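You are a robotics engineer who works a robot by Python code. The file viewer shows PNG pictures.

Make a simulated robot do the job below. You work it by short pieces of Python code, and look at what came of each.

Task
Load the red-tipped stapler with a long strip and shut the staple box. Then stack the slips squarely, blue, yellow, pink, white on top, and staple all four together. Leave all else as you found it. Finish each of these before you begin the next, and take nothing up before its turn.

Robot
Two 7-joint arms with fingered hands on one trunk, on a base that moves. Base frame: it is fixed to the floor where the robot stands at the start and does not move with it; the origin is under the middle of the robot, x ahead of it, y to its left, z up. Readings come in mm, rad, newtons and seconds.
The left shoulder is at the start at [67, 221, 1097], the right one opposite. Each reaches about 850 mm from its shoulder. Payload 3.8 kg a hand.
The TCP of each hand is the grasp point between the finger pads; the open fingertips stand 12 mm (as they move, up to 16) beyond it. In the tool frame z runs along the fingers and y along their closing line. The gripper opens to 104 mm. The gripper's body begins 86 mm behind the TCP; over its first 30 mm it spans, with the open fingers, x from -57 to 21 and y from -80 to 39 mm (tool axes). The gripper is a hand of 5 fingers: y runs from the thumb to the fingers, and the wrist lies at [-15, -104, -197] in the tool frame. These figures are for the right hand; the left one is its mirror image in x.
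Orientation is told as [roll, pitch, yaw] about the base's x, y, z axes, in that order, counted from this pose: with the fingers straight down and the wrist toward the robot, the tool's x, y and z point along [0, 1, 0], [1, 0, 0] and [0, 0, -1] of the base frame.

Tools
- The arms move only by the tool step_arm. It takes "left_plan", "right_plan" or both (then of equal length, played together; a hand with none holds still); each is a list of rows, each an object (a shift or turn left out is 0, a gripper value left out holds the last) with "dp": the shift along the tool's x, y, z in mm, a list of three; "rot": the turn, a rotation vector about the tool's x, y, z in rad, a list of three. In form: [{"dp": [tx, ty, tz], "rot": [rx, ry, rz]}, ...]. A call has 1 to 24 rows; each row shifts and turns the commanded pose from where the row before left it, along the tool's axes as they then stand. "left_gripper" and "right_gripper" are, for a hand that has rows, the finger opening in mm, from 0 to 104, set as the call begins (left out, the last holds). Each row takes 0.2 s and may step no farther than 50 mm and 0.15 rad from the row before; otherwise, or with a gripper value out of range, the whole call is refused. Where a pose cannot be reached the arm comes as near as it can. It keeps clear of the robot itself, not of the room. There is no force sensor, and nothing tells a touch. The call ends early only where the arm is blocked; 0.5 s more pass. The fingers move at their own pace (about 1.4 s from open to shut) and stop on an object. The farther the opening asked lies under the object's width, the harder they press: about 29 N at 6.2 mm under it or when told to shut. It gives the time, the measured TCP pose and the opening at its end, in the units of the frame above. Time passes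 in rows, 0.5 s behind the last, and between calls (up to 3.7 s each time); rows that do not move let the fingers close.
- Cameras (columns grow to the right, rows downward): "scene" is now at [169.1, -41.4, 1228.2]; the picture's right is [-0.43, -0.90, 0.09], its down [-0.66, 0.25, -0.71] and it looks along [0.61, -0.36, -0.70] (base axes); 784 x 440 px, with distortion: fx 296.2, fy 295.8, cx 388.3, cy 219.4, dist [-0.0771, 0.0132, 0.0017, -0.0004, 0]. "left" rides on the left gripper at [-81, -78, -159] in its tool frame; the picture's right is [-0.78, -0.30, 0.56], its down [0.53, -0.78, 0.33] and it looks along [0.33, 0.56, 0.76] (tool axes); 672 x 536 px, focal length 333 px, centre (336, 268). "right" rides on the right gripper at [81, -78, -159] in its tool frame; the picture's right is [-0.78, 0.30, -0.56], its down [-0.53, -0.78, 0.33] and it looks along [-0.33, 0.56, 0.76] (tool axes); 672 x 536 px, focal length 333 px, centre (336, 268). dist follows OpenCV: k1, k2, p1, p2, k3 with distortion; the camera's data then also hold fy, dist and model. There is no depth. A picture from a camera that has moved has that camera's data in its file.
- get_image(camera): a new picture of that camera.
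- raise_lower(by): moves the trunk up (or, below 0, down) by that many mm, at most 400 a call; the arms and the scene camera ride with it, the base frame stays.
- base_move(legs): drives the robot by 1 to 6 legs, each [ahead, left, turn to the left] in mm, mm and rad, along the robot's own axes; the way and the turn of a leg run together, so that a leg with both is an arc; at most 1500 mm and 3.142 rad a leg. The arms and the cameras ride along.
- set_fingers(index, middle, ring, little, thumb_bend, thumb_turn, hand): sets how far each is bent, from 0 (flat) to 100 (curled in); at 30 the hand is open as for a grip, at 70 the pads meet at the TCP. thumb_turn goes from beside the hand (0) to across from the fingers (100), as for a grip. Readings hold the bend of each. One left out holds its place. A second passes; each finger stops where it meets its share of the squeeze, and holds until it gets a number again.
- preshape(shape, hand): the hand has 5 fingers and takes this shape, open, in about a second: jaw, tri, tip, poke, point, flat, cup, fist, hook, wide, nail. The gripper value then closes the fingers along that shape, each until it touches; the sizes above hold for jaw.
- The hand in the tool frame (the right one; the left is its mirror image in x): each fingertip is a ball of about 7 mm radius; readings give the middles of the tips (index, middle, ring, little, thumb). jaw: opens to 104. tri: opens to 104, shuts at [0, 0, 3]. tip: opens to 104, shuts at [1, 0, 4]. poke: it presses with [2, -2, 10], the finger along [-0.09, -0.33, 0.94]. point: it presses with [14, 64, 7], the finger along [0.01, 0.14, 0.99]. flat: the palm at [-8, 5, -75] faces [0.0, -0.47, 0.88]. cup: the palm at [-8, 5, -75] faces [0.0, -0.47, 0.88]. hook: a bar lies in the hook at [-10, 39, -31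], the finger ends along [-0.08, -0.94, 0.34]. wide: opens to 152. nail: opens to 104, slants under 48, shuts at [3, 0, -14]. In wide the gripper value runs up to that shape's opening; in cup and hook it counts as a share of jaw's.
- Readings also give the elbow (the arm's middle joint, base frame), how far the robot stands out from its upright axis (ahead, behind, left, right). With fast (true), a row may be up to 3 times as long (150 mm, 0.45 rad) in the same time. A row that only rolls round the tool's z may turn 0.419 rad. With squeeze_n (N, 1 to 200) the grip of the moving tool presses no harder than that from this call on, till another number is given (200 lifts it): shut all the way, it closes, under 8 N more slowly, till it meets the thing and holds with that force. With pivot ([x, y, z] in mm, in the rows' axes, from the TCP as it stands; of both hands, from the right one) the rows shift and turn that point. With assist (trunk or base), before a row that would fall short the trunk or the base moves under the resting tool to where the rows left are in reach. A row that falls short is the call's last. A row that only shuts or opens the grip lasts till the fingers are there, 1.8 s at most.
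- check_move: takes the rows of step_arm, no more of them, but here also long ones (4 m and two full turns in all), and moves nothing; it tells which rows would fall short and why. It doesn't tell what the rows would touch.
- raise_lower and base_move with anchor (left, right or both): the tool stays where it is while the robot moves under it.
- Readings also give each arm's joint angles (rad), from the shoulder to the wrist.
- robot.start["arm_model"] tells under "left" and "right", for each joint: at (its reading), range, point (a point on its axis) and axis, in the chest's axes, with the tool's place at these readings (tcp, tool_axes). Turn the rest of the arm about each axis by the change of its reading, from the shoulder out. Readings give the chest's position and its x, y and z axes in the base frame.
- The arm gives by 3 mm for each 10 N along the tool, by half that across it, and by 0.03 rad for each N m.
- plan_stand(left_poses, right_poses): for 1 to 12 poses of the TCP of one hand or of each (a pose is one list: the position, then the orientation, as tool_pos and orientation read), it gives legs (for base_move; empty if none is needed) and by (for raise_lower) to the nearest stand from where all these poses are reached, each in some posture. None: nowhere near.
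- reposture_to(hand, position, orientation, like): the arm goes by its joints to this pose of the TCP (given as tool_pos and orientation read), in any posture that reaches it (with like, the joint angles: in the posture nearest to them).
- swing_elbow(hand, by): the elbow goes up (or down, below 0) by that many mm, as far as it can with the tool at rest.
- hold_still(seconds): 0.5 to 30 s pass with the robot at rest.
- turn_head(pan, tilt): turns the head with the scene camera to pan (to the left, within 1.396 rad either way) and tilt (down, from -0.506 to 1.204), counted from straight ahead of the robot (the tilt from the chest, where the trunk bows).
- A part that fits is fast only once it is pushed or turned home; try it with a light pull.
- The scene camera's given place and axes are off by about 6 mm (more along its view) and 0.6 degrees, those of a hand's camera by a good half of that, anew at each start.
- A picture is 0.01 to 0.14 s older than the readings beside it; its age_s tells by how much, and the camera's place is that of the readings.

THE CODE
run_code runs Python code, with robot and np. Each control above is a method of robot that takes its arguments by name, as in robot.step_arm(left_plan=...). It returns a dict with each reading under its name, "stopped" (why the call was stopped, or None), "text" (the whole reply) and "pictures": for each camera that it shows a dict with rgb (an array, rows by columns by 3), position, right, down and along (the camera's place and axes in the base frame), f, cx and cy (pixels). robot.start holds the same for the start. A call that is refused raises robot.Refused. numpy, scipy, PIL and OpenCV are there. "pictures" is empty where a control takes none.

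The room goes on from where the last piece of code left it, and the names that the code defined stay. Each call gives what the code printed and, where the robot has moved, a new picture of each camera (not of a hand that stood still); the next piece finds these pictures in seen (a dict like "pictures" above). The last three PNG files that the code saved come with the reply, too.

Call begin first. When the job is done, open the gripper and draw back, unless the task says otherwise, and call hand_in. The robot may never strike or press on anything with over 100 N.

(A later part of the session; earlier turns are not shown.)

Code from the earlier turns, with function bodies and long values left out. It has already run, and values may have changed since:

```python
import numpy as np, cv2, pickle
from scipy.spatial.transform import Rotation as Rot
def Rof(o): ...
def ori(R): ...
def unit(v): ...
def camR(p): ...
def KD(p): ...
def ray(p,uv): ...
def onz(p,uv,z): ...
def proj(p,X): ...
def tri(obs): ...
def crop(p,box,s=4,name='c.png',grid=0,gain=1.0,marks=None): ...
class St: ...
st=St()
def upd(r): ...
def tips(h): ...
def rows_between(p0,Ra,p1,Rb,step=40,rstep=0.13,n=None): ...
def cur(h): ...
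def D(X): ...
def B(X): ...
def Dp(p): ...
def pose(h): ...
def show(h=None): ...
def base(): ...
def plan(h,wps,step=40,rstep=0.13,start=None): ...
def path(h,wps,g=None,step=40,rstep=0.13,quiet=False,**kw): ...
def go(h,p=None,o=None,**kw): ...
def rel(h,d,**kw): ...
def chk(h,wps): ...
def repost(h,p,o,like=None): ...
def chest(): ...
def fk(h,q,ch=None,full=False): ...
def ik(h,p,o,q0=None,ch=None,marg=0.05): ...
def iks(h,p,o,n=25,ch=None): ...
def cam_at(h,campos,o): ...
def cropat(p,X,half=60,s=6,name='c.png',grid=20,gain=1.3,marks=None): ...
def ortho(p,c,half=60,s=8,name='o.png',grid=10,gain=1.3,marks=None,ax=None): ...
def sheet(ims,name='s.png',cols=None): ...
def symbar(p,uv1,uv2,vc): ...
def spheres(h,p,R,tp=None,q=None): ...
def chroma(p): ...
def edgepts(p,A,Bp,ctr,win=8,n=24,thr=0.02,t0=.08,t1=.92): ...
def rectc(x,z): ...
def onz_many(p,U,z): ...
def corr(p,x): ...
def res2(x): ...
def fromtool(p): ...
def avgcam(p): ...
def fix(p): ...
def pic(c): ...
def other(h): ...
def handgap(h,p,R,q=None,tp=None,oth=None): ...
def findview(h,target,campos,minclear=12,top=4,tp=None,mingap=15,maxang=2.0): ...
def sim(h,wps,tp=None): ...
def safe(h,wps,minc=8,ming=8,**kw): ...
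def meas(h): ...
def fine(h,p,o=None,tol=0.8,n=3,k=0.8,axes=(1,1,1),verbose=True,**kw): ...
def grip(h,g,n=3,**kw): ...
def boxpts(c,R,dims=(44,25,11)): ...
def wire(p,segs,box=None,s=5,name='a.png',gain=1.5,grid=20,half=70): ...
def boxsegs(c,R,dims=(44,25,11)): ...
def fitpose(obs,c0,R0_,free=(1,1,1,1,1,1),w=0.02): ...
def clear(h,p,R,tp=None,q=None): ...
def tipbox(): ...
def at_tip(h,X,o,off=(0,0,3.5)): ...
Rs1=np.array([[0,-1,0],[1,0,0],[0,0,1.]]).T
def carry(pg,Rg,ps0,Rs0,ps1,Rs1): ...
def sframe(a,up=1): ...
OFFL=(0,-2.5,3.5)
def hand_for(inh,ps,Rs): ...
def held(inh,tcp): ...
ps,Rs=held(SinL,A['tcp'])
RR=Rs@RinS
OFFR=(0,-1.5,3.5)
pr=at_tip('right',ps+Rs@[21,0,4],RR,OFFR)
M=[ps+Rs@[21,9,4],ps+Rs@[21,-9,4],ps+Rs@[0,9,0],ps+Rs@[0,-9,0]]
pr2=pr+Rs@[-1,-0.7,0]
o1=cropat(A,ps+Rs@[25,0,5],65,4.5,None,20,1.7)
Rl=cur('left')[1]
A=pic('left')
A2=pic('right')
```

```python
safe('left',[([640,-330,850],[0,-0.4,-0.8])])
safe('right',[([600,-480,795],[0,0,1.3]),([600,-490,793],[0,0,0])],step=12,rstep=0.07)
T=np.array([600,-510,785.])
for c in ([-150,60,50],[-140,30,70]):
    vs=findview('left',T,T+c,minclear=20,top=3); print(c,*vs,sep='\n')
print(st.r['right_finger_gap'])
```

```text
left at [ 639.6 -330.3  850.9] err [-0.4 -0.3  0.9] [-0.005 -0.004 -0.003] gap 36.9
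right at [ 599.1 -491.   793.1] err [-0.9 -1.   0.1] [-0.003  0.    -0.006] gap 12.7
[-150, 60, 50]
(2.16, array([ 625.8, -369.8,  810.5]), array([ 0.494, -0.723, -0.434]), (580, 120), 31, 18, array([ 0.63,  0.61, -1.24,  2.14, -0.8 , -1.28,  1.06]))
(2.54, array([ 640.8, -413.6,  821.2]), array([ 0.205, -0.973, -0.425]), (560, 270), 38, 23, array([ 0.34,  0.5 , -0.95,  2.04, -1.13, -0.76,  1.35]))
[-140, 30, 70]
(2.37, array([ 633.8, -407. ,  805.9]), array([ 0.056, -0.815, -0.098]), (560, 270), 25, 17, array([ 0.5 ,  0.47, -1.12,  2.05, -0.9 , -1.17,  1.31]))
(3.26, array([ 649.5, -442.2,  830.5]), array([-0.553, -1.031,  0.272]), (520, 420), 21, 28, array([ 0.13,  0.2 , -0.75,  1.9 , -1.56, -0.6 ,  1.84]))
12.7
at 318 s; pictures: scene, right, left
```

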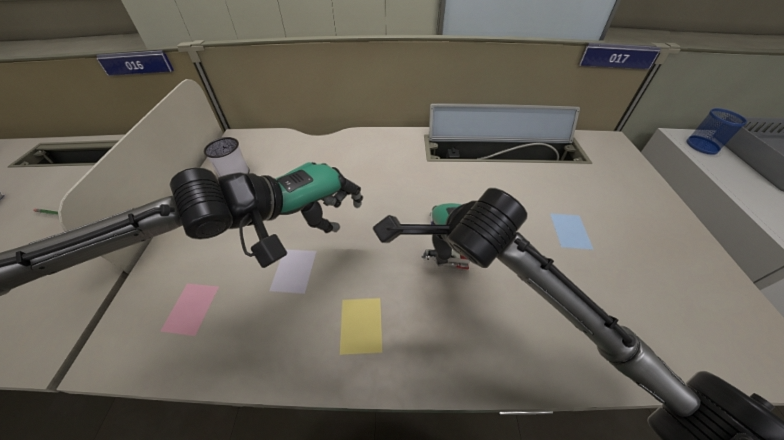

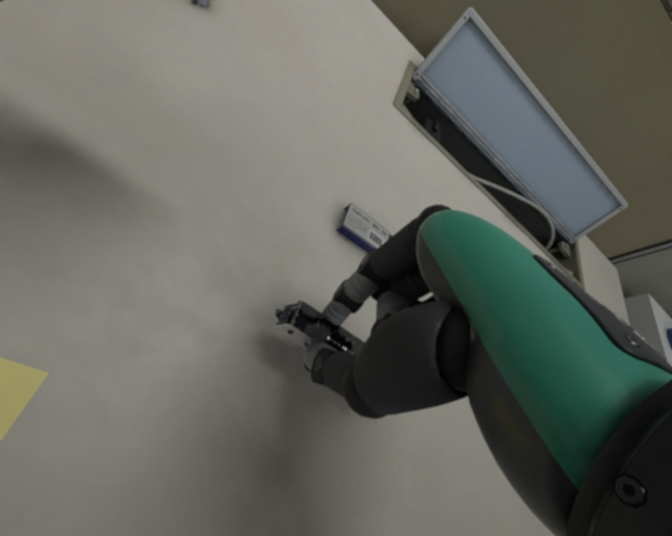

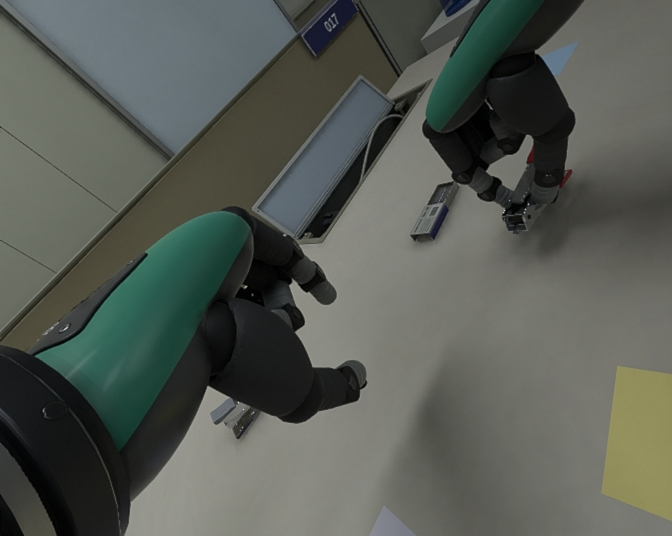

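```python
A=pic('left'); S=pic('scene')
sheet([cropat(A,[600,-500,780],55,6,None,10,1.7),cropat(S,[600,-505,780],30,11,None,10,1.5)],'a.png')
```

```text
at 318 s; pictures: a.png
```

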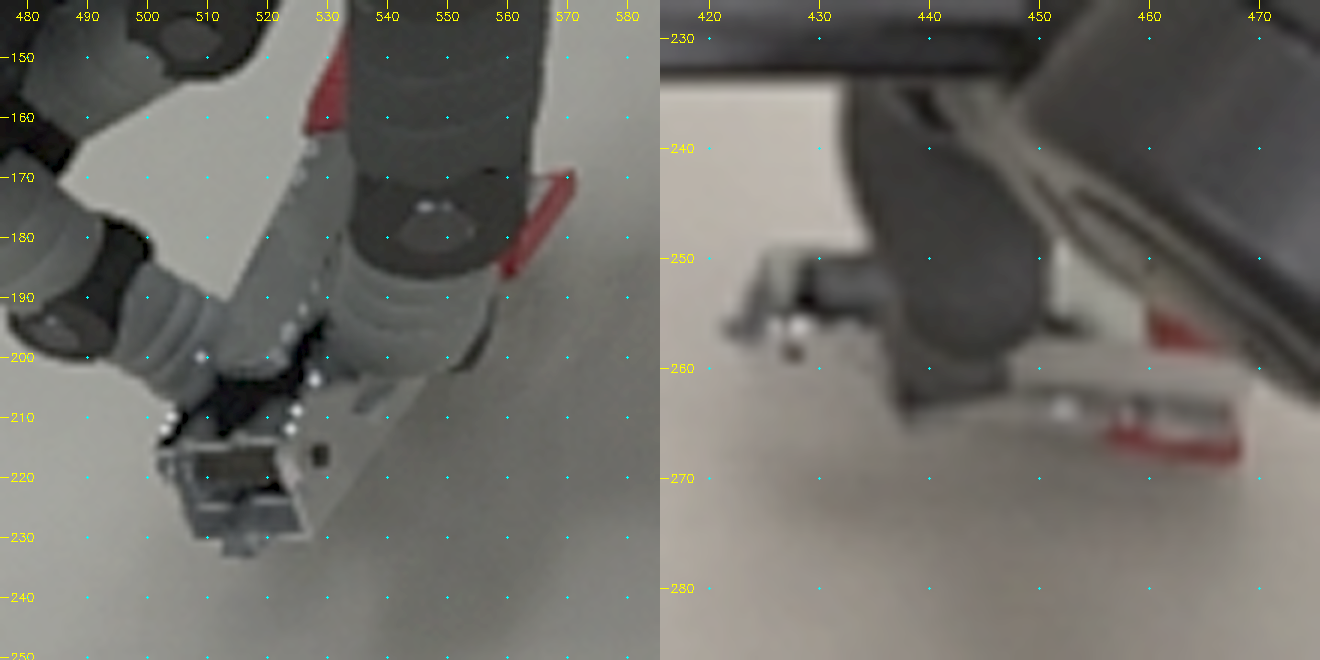

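```python
print(tri([(A,(528.7,216.3)),(S,(427.5,258.5))]),tri([(A,(571.5,171)),(S,(468.3,268.5))]),tri([(A,(559.5,187)),(S,(455.5,266.7))]))
ps,Rs=fitpose([(A,(0,-9,0),(528.7,216.3)),(S,(0,-9,0),(427.5,258.5)),(A,(80,-9.5,-8.5),(571.5,171)),(S,(80,-9.5,-8.5),(468.3,268.5)),(A,(55.5,-9.5,-8),(559.5,187)),(S,(55.5,-9.5,-8),(455.5,266.7)),(A,(-5,-8.5,-8),(526.5,230)),(A,(-5,8.5,-8),(508,230))],np.array([600,-470,785.]),Rs1)
print(ps,Rot.from_matrix(Rs1.T@Rs).as_rotvec())
Pr,Rr=meas('right'); SinR=(Rr.T@(ps-Pr),Rr.T@Rs); print(hand_for(SinR,np.array([600,-470,758.7]),Rs1)[0],ori(hand_for(SinR,ps,Rs1)[1]))
```

```text
(array([ 591.819, -470.344,  788.735]), [0.3, 0.3]) (array([ 588.241, -545.991,  761.63 ]), [0.5, 0.5]) (array([ 589.705, -522.317,  766.49 ]), [0.1, 0.1])
px res 3.01
[ 601.008 -471.394  787.508] [-0.036  0.245 -0.03 ]
[ 598.604 -487.544  769.401] [-0.247 -0.033  0.029]
at 318 s; pictures: none, as the robot has not moved
```

```python
p,R=hand_for(SinR,np.array([600,-470,758.7]),Rs1)
safe('right',[(p+[0,0,22],R)],step=8,rstep=0.06); go('right',p+[0,0,6],R,step=4); fine('right',p+[0,0,5],R,tol=1,n=1); rel('right',[0,0,-5.5],step=2)
A=pic('left'); o1=cropat(A,[600,-500,765],55,5,None,10,1.7)
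grip('right',38); rel('right',[0,0,15],step=5); rel('right',[0,0,35],step=12)
safe('right',[([600,-660,850],[0.4,0,0.1])])
A=pic('left'); sheet([o1,cropat(A,[600,-500,765],55,5,None,10,1.7)],'a.png')
```

```text
right at [ 599.  -488.4  792.1] err [ 0.4 -0.8  0.7] [ 0.001 -0.005  0.001] gap 12.7
right at [ 599.5 -487.7  775.1] err [ 0.9 -0.1 -0.3] [-0.    -0.004 -0.001] gap 12.7
right fine [ 599.1 -488.   775.3] err [ 0.5 -0.5  0.9] [ 0.    -0.003 -0.001] it 0 cmd [ 598.6 -487.5  775.4]
right at [ 600.8 -487.1  769.7] err [ 2.2  0.4 -0.2] [-0.    -0.003 -0.   ] gap 12.7
right gap 37.7 idx [-0.6, 26.5, 4.3] thumb [0.2, -26.6, 2.7] pos [ 600.7 -487.1  770. ]
right at [ 599.6 -487.4  785. ] err [1.  0.1 0.1] [ 0.002 -0.003 -0.   ] gap 37.7
right at [ 600.3 -488.2  821.6] err [ 1.6 -0.7  1.7] [-0.001 -0.003 -0.001] gap 37.7
right at [ 601.  -661.8  852.6] err [ 1.  -1.8  2.6] [ 0.001 -0.004 -0.004] gap 37.7
at 327 s; pictures: scene, right, a.png
```

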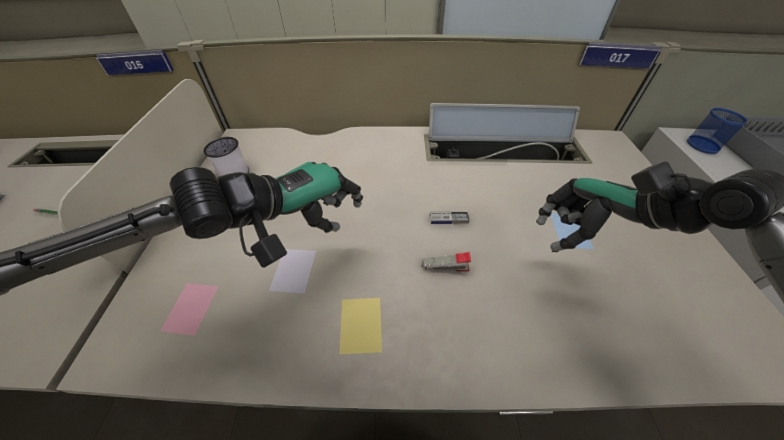

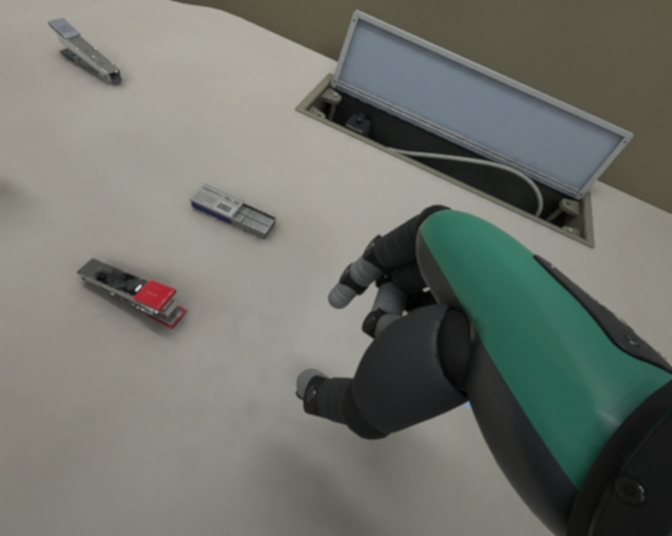

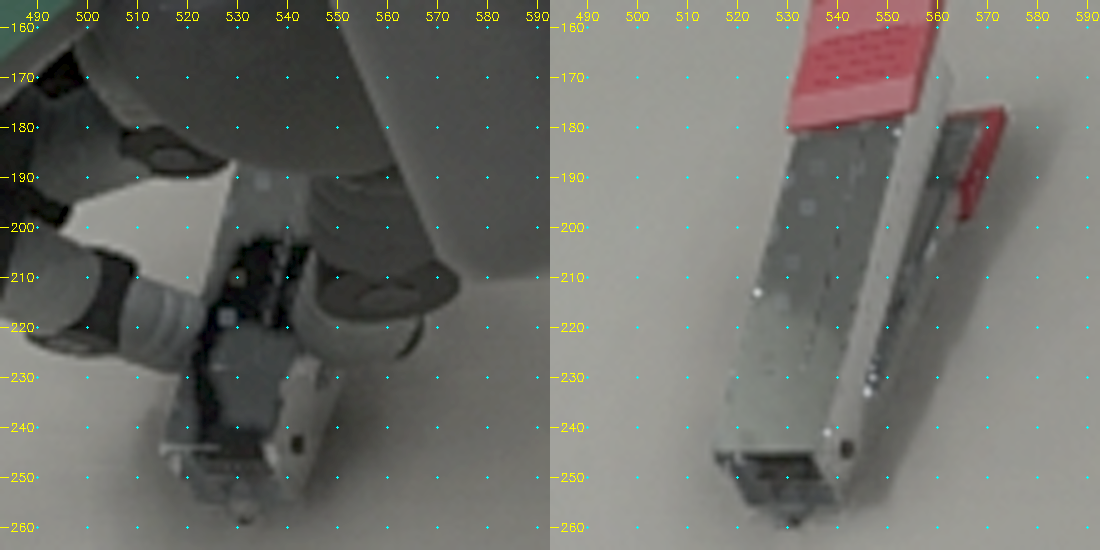

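```python
safe('left',[([640,-425,800],[0,-0.35,-0.1])]); A=pic('left'); print(A['position'])
ps=np.array([600,-470,758.7]); Rs=Rs1
o1=ortho(A,ps+Rs@[40,-9,5],(55,25),10,None,5,1.5,ax=(Rs[:,0],Rs[:,2]))
safe('left',[([655,-430,805],[0,0,0])]); A2=pic('left')
o2=ortho(A2,[600,-510,783],(55,20),10,None,5,1.5)
sheet([o1,o2],'a.png',1); cropat(A,ps+Rs@[40,-9,5],100,5,'b.png',20,1.5)
```

```text
left at [ 640.2 -426.4  801.2] err [ 0.2 -1.4  1.2] [-0.006 -0.002 -0.002] gap 36.9
[ 502.875 -493.465  923.761]
left at [ 654.3 -432.2  806. ] err [-0.7 -2.2  1. ] [-0.004  0.001 -0.003] gap 36.9
at 330 s; pictures: scene, left, a.png, b.png
```

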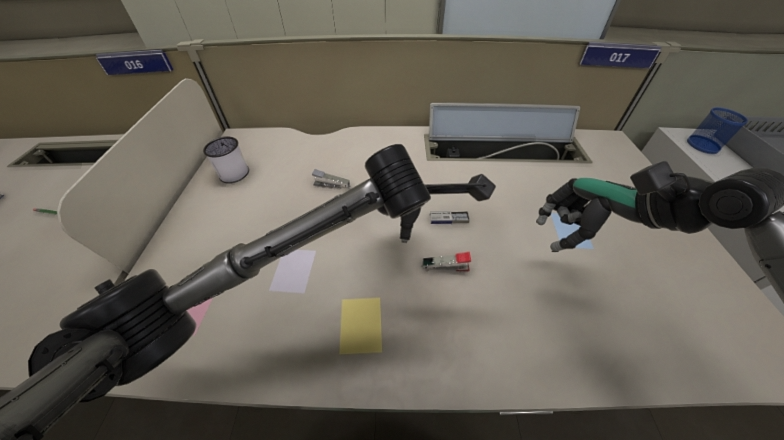

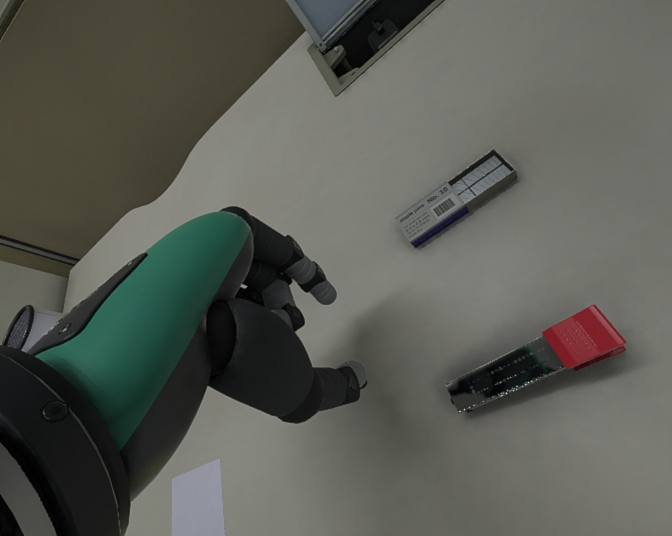

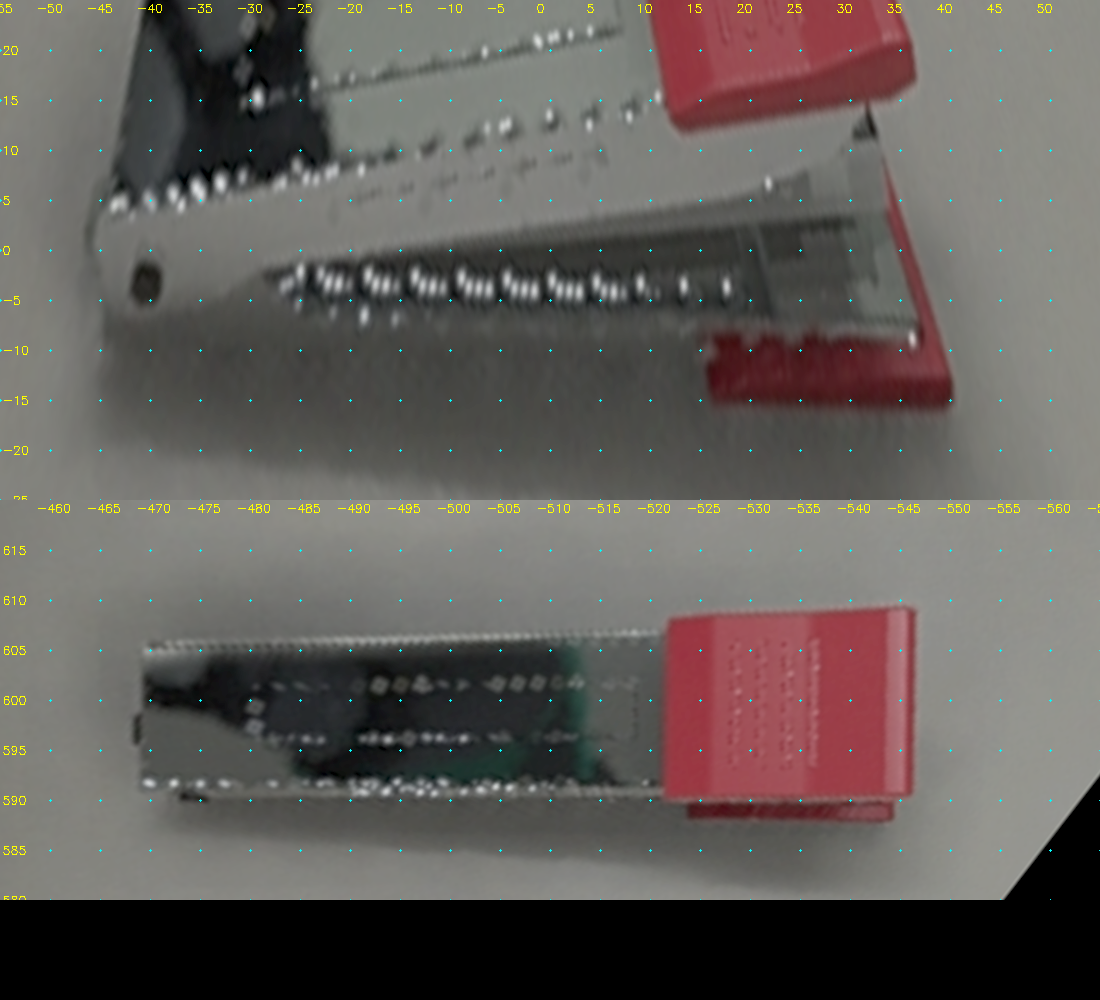

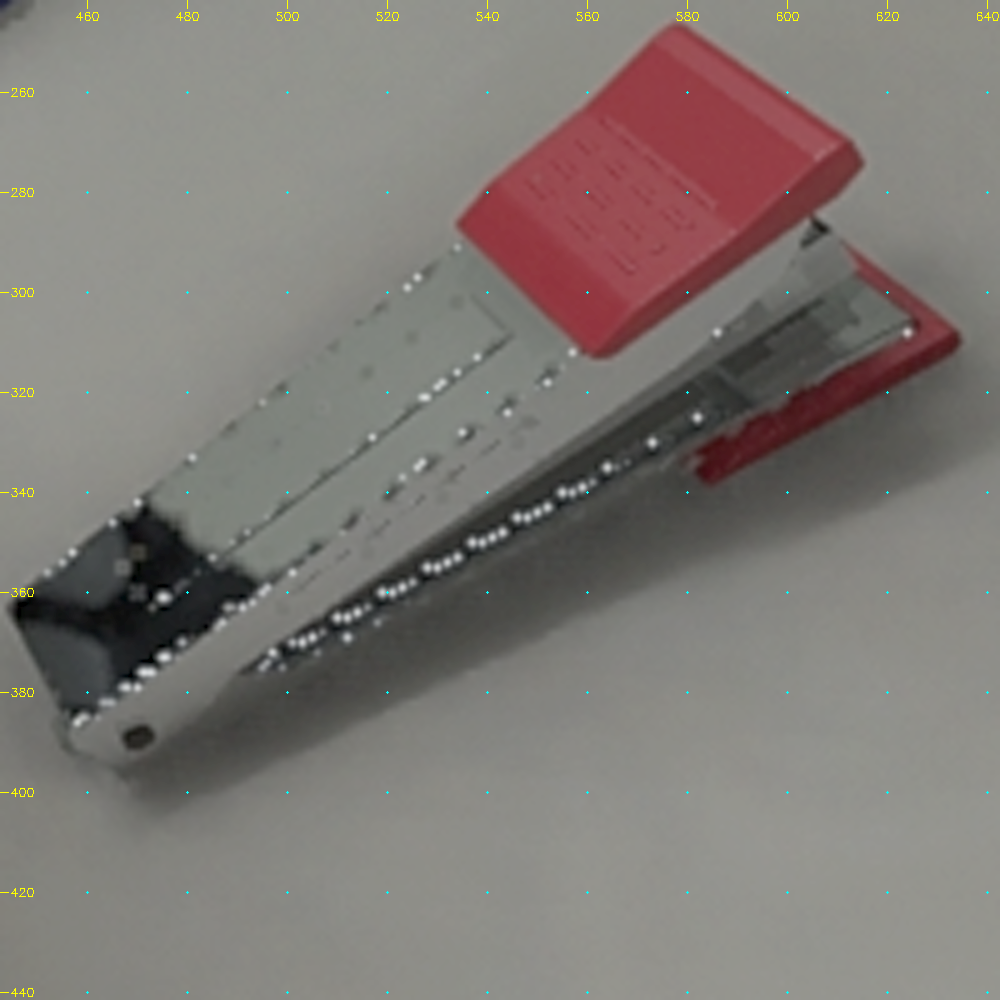

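```python
ps=np.array([599.8,-469.8,758.7]); Rs=Rs1
safe('left',[([620,-400,850],[-0.7,0,0])]); grip('left',38)
oR=[0.55,0,0]; pr=at_tip('right',ps+Rs@[70,0,1.8],oR,OFFR)
safe('right',[(pr+[0,-45,45],oR),(pr+[0,-28,6],oR)],minc=3); fine('right',pr+[0,-25,3],oR,tol=1,n=2)
rel('right',[0,25,-1],step=6); fine('right',pr,oR,tol=0.8,n=2)
grip('right',0,8,squeeze_n=10)
A=pic('left'); A2=pic('right')
sheet([cropat(A,ps+Rs@[60,0,10],60,5,None,20,1.6),cropat(A2,ps+Rs@[55,0,10],60,5,None,20,1.6)],'a.png')
```

```text
left at [ 618.5 -401.   849.4] err [-1.5 -1.  -0.6] [-0.002 -0.003 -0.   ] gap 36.9
left gap 36.9 idx [-0.1, 25.6, 4.0] thumb [0.1, -27.1, 3.4] pos [ 618.5 -400.9  849.3]
right at [ 602.3 -569.7  770.6] err [ 1.  -0.1  1.1] [-0.002 -0.003 -0.004] gap 37.7
right fine [ 601.1 -567.2  766.4] err [-0.2 -0.5 -0.1] [-0.004 -0.003 -0.004] it 1 cmd [ 600.7 -565.6  765.3]
right at [ 600.8 -540.6  764.4] err [0.1 0.1 0.1] [-0.004 -0.003 -0.003] gap 37.7
right fine [ 601.  -541.5  763.6] err [-0.3  0.1  0.1] [-0.002 -0.003 -0.004] it 1 cmd [ 600.6 -541.6  763.8]
right gap 7.1 idx [1.0, 8.7, 4.1] thumb [0.7, -12.5, 3.2] pos [ 601.6 -541.8  762.8]
at 341 s; pictures: scene, right, left, a.png
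```

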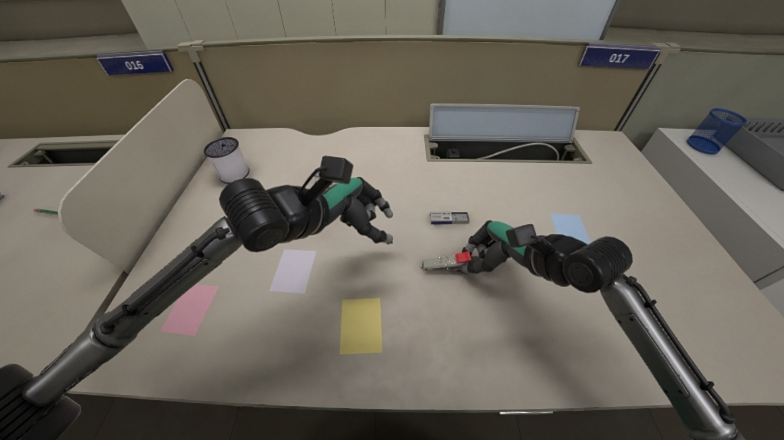

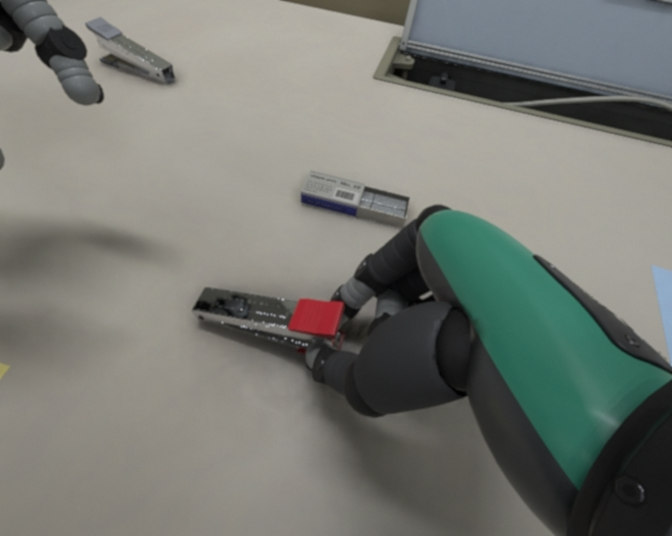

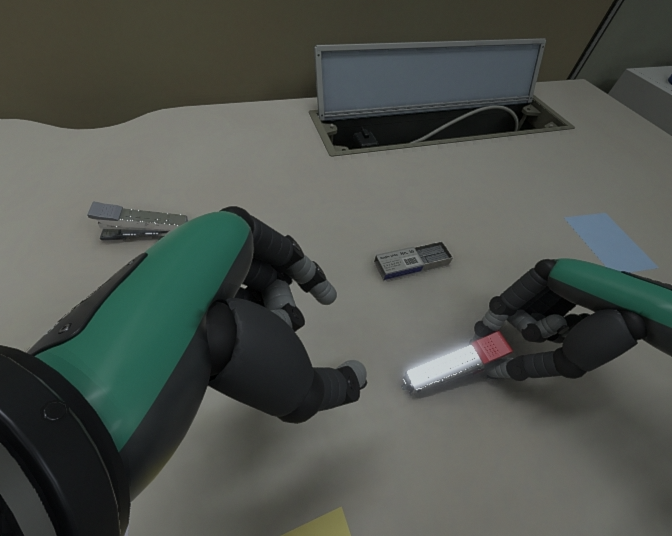

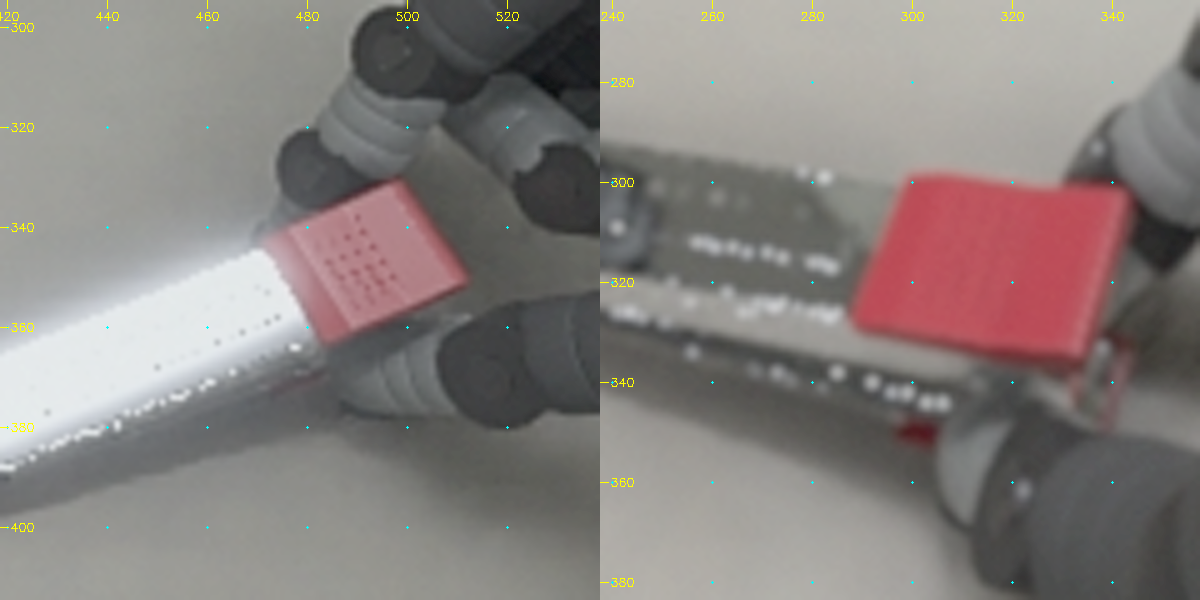

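```python
oL=[-0.7,0,0]; CP=np.array([60,0,19.5]); pl=at_tip('left',ps+Rs@CP,oL,OFFL)
print(sim('left',[(pl+[0,15,25],oL),(pl,oL)]))
safe('left',[(pl+[0,15,28],oL)],ming=3); A=pic('left'); o0=ortho(A,[600,-510,783],(55,25),8,None,5,1.5)
fine('left',pl+[0,8,16],oL,tol=1,n=2); rel('left',[0,-8,-16],step=5); fine('left',pl,oL,tol=0.8,n=2)
grip('left',0,8,squeeze_n=10)
A=pic('left'); o1=ortho(A,[600,-510,783],(55,25),8,None,5,1.5)
sheet([o0,o1],'a.png',1); print(tips('left')[[0,4]])
```

```text
(0.0, 19.0, 5.2, array([ 0.63,  0.34, -0.95,  1.94,  0.24, -1.02,  1.35]))
left at [ 601.  -513.2  808.1] err [-1.3 -0.7 -0.8] [-0.002 -0.003 -0.   ] gap 36.9
left fine [ 601.8 -519.6  797. ] err [-0.5 -0.   0.2] [-0.002 -0.002 -0.   ] it 1 cmd [ 604.  -519.9  796.8]
left at [ 602.1 -528.9  780.9] err [-1.9 -1.   0.1] [-0.002 -0.001 -0.   ] gap 36.9
left fine [ 602.8 -527.9  781.1] err [ 0.5 -0.4  0.2] [-0.002 -0.001 -0.   ] it 0 cmd [ 604.  -527.9  780.8]
left gap 11.2 idx [-0.9, 11.1, 5.2] thumb [0.8, -17.5, 2.0] pos [ 602.4 -528.5  780.7]
[[ 613.53  -532.578  777.344]
 [ 584.926 -529.213  778.604]]
at 348 s; pictures: scene, left, a.png
```

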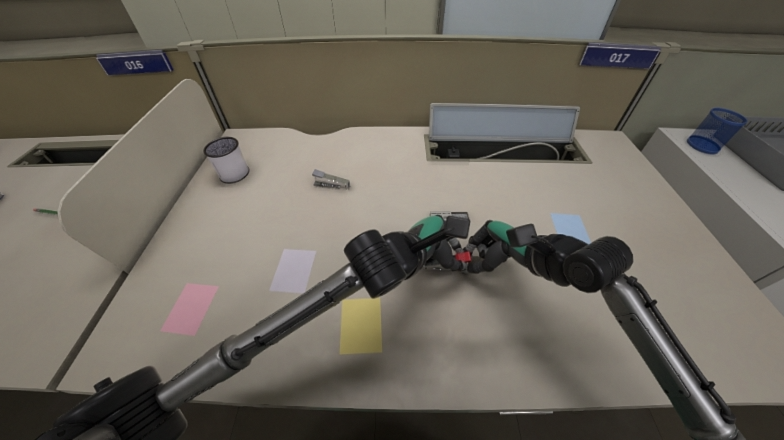

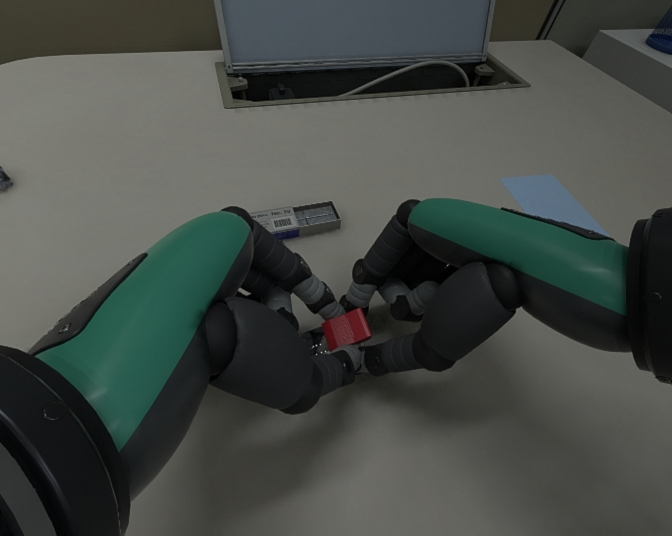

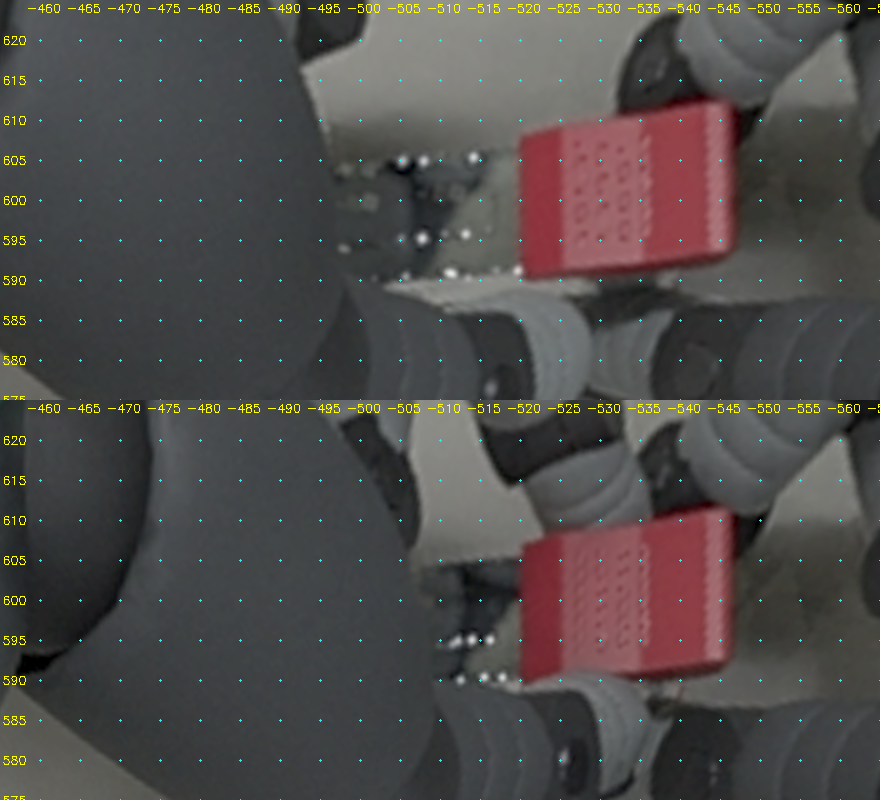

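```python
dcmd=cur('left')[0]-pl
def capw(th,roll=-0.7):
    t=np.radians(th); c=np.array([CP[0]*np.cos(t)-CP[2]*np.sin(t),0,CP[0]*np.sin(t)+CP[2]*np.cos(t)])
    return (at_tip('left',ps+Rs@c,[roll,0,0],OFFL)+dcmd,[roll,0,0])
for a0,a1 in ((0,8),(8,16)):
    path('left',[capw(t) for t in np.arange(a0+2,a1+1,2)]); print(pose('right')[0],st.r['right_finger_gap'])
A2=pic('right'); S=pic('scene')
sheet([cropat(A2,ps+Rs@[45,0,15],80,4,None,20,1.6),cropat(S,ps+Rs@[45,0,15],40,8,None,20,1.6)],'a.png')
```

```text
left at [ 602.7 -524.7  791. ] err [-1.3 -0.1  2. ] [-0.002 -0.003  0.002] gap 11.3
[ 601.453 -541.915  762.7  ] 7.1
left at [ 602.2 -520.8  797.4] err [-1.8 -0.6  0.8] [-0.002 -0.001 -0.   ] gap 11.9
[ 601.606 -541.752  762.9  ] 6.2
at 350 s; pictures: scene, left, a.png
```

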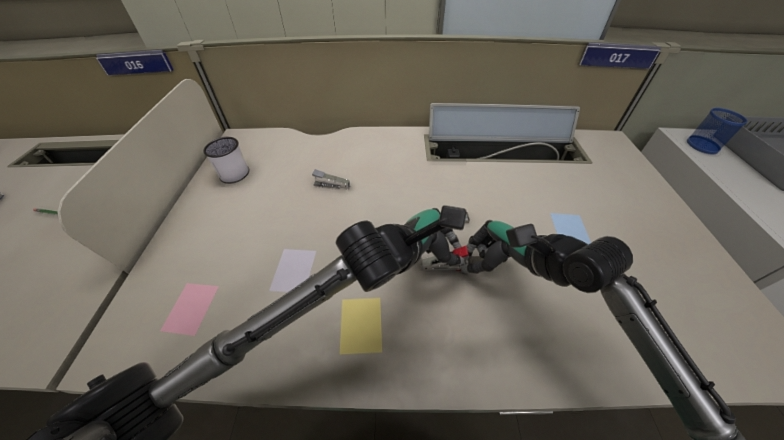

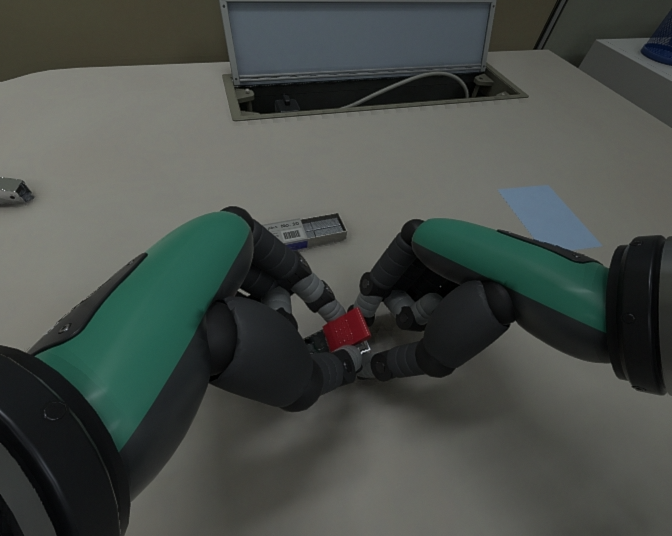

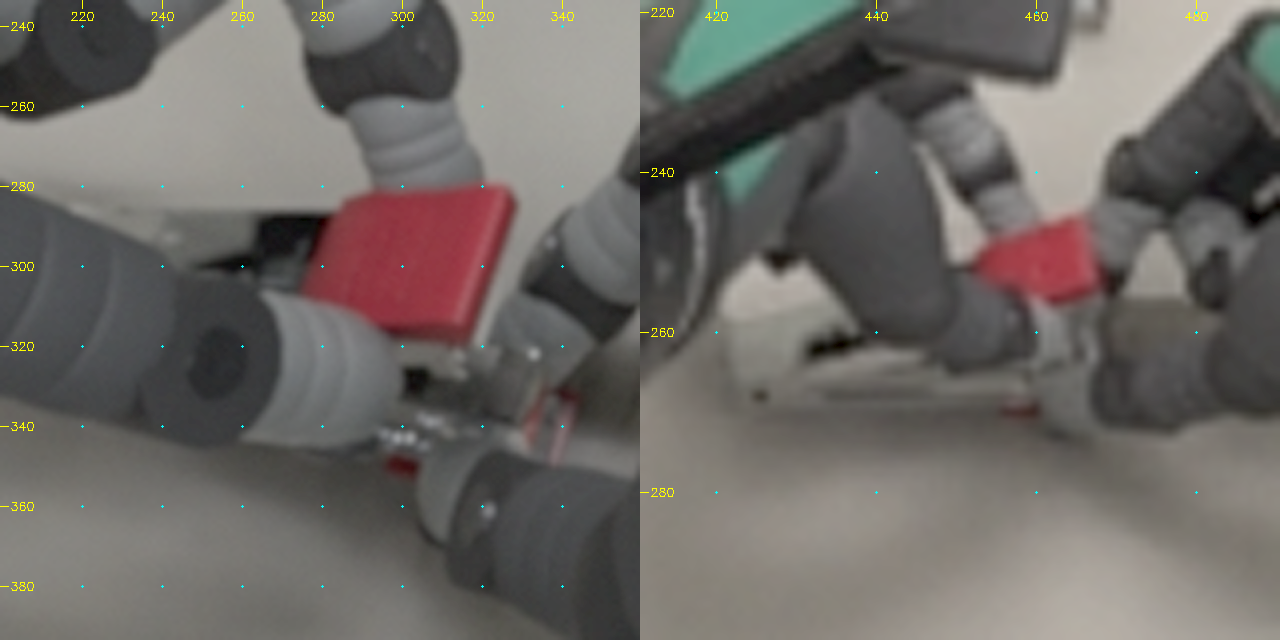

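```python
path('left',[capw(t) for t in np.arange(20,41,4)]); print(pose('right')[0],st.r['right_finger_gap']); o1=cropat(pic('right'),ps+Rs@[40,0,15],85,3.6,None,20,1.6)
path('left',[capw(t) for t in np.arange(44,61,4)]); print(pose('right')[0],st.r['right_finger_gap'])
sheet([o1,cropat(pic('right'),ps+Rs@[40,0,15],85,3.6,None,20,1.6)],'a.png')
```

```text
left at [ 602.2 -502.1  815.3] err [-1.8 -0.8  0.5] [-0.002 -0.003 -0.   ] gap 12.0
[ 601.634 -541.656  762.8  ] 6.1
left at [ 603.4 -481.3  821.8] err [-0.7 -0.4 -1.2] [-0.002 -0.003 -0.   ] gap 11.9
[ 601.538 -541.627  762.9  ] 6.1
at 353 s; pictures: scene, left, a.png
```

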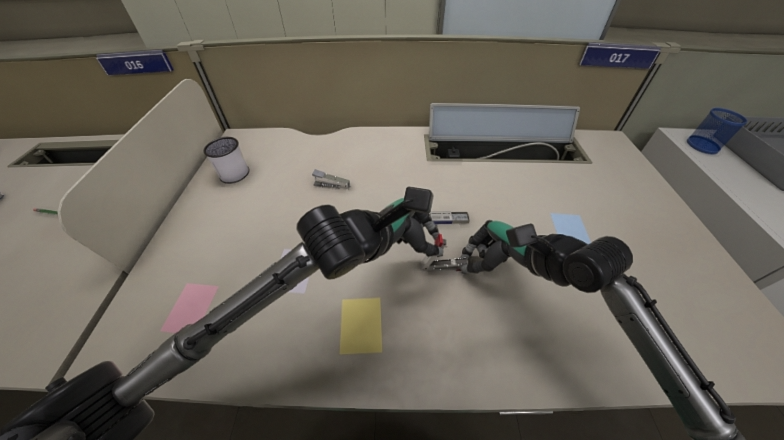

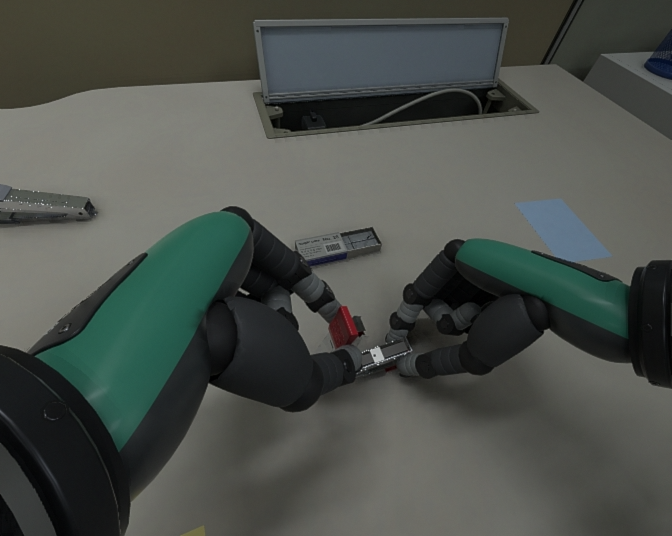

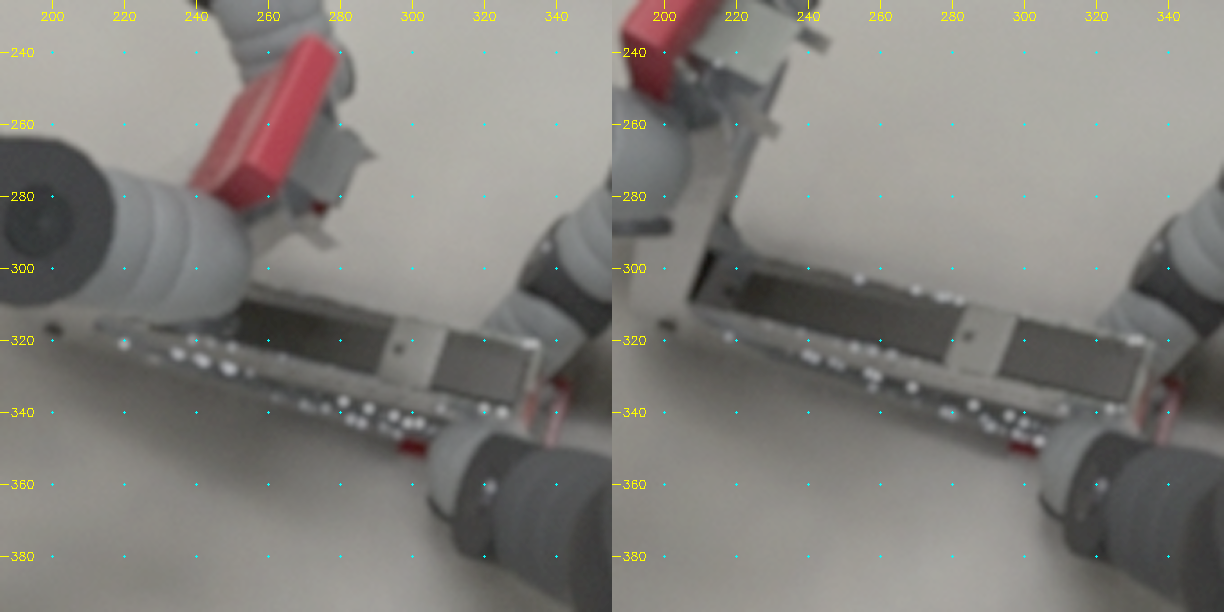

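```python
out=[]
for a0,a1 in ((60,92),(92,112),(112,128)):
    path('left',[capw(t) for t in np.arange(a0+4,a1+1,4)]); print(a1,pose('right')[0],st.r['right_finger_gap'],st.r['left_fingertips'][0],st.r['left_fingertips'][4])
    out.append(cropat(pic('right'),ps+Rs@[15,0,15],130,2.3,None,20,1.6))
sheet(out[1:],'a.png')
```

```text
left at [ 603.  -446.2  820.1] err [-1.   0.1 -0.5] [-0.004 -0.     0.001] gap 12.0
92 [ 601.606 -541.752  762.8  ] 6.8 [-1.7, 11.3, 5.3] [-1.1, -18.8, 3.3]
left at [ 601.5 -426.3  810.6] err [-2.5  1.   0.9] [-0.004 -0.002  0.001] gap 11.1
112 [ 601.51  -541.723  763.   ] 7.4 [-1.7, 11.3, 5.3] [0.1, -18.1, 3.0]
left at [ 603.3 -415.5  797. ] err [-0.7  0.1  0.4] [-0.004 -0.002  0.001] gap 11.0
128 [ 601.52  -542.039  762.9  ] 7.4 [-1.7, 11.3, 5.3] [0.1, -18.1, 3.0]
at 358 s; pictures: scene, left, a.png
```

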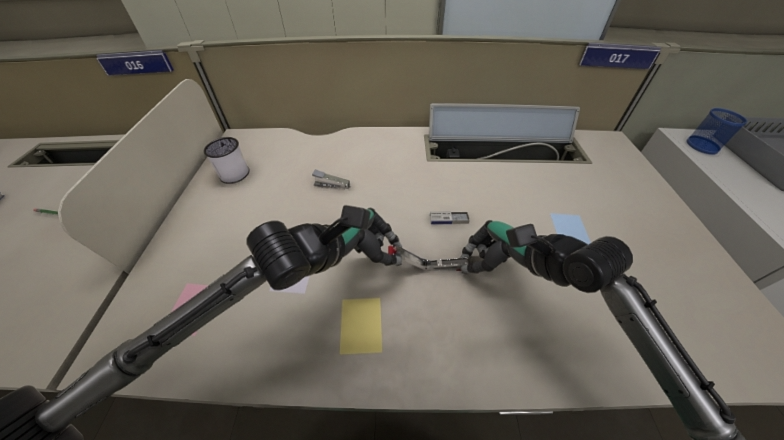

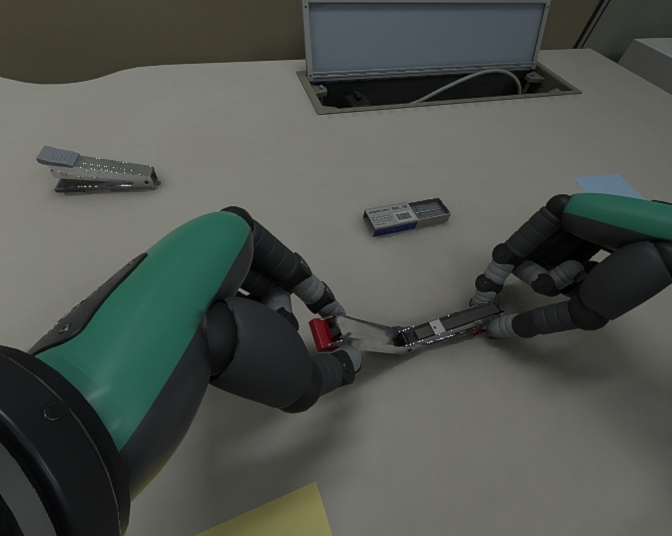

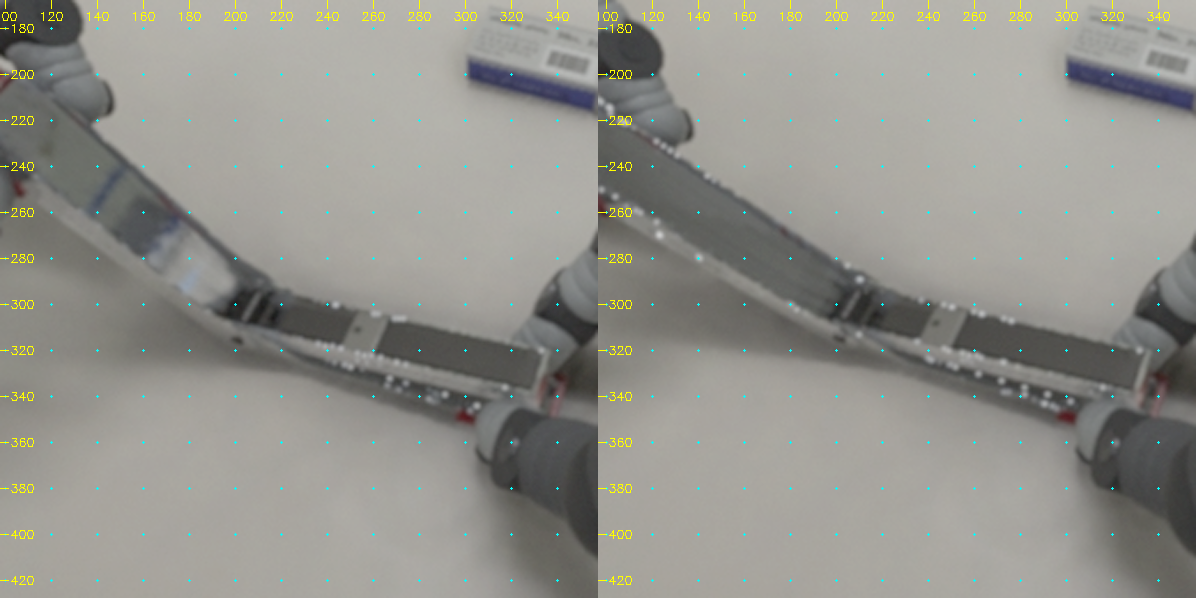

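```python
out=[]
for a0,a1 in ((128,138),(138,148)):
    path('left',[capw(t,-0.7+0.15*(t-128)/20) for t in np.arange(a0+2.5,a1+1,2.5)]); print(a1,pose('right')[0],st.r['right_finger_gap'],st.r['left_fingertips'][0],st.r['left_fingertips'][4])
    out.append(cropat(pic('right'),ps+Rs@[0,0,10],140,2.1,None,20,1.6))
sheet(out,'a.png')
```

```text
left at [ 603.5 -411.1  787.4] err [-0.5 -0.7  0.3] [-0.004 -0.005 -0.008] gap 11.2
138 [ 601.606 -541.752  762.9  ] 7.4 [-1.7, 11.3, 5.3] [0.1, -18.1, 3.0]
left at [ 603.4 -407.7  776.2] err [-0.6 -0.6 -0.7] [-0.01   0.001 -0.006] gap 11.2
148 [ 601.577 -541.848  763.   ] 7.4 [-1.7, 11.3, 5.3] [0.1, -18.1, 3.0]
at 361 s; pictures: scene, left, a.png
```

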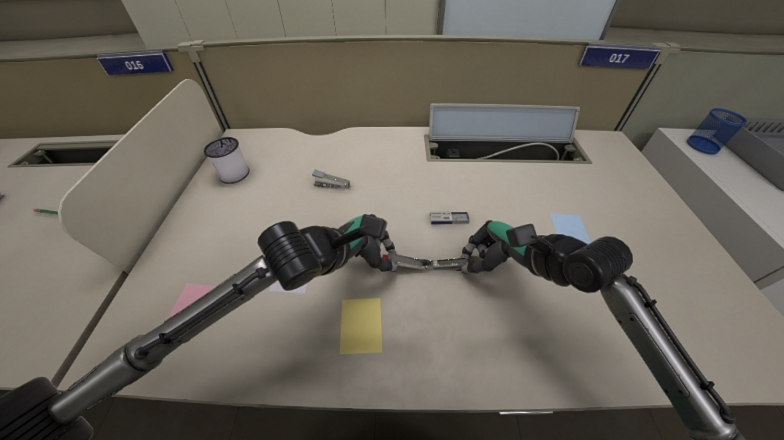

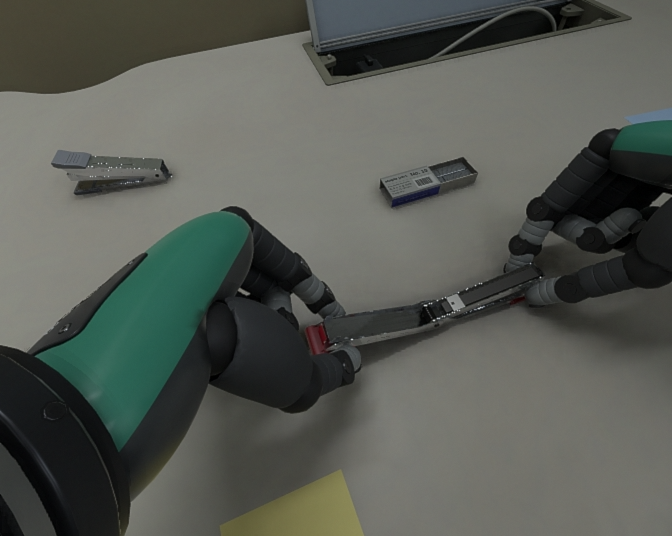

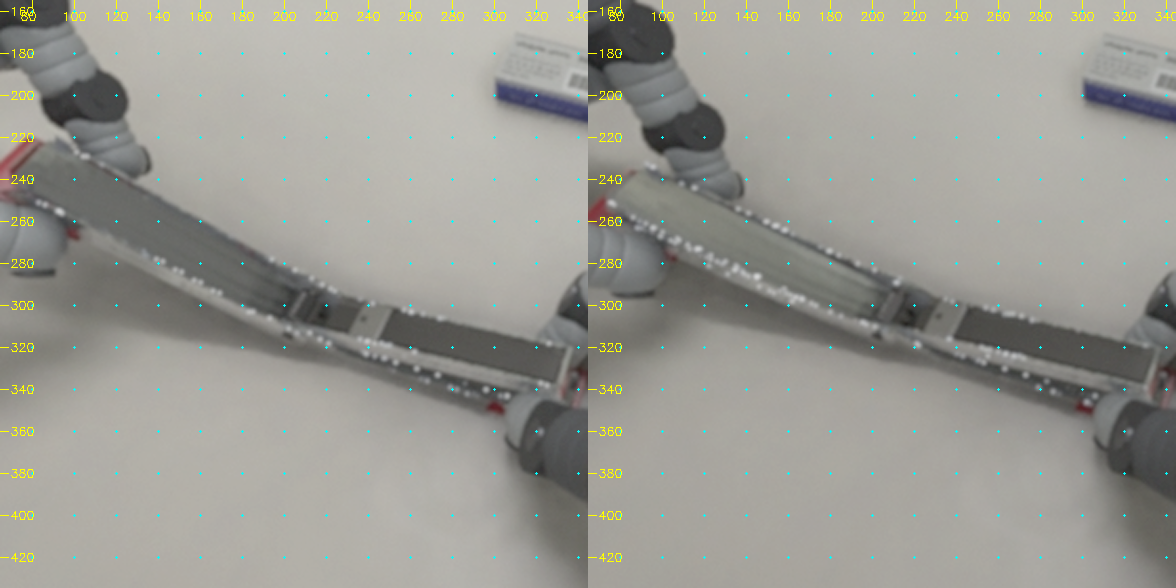

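```python
grip('left',34); o1=cropat(pic('right'),ps+Rs@[0,0,10],140,2.1,None,20,1.6)
upd(robot.hold_still(seconds=2)); o2=cropat(pic('right'),ps+Rs@[0,0,10],140,2.1,None,20,1.6); sheet([o1,o2],'a.png')
```

```text
left gap 33.7 idx [-0.2, 24.2, 4.5] thumb [-0.1, -25.3, 3.3] pos [ 603.7 -407.5  776.2]
at 365 s; pictures: scene, left, a.png
```

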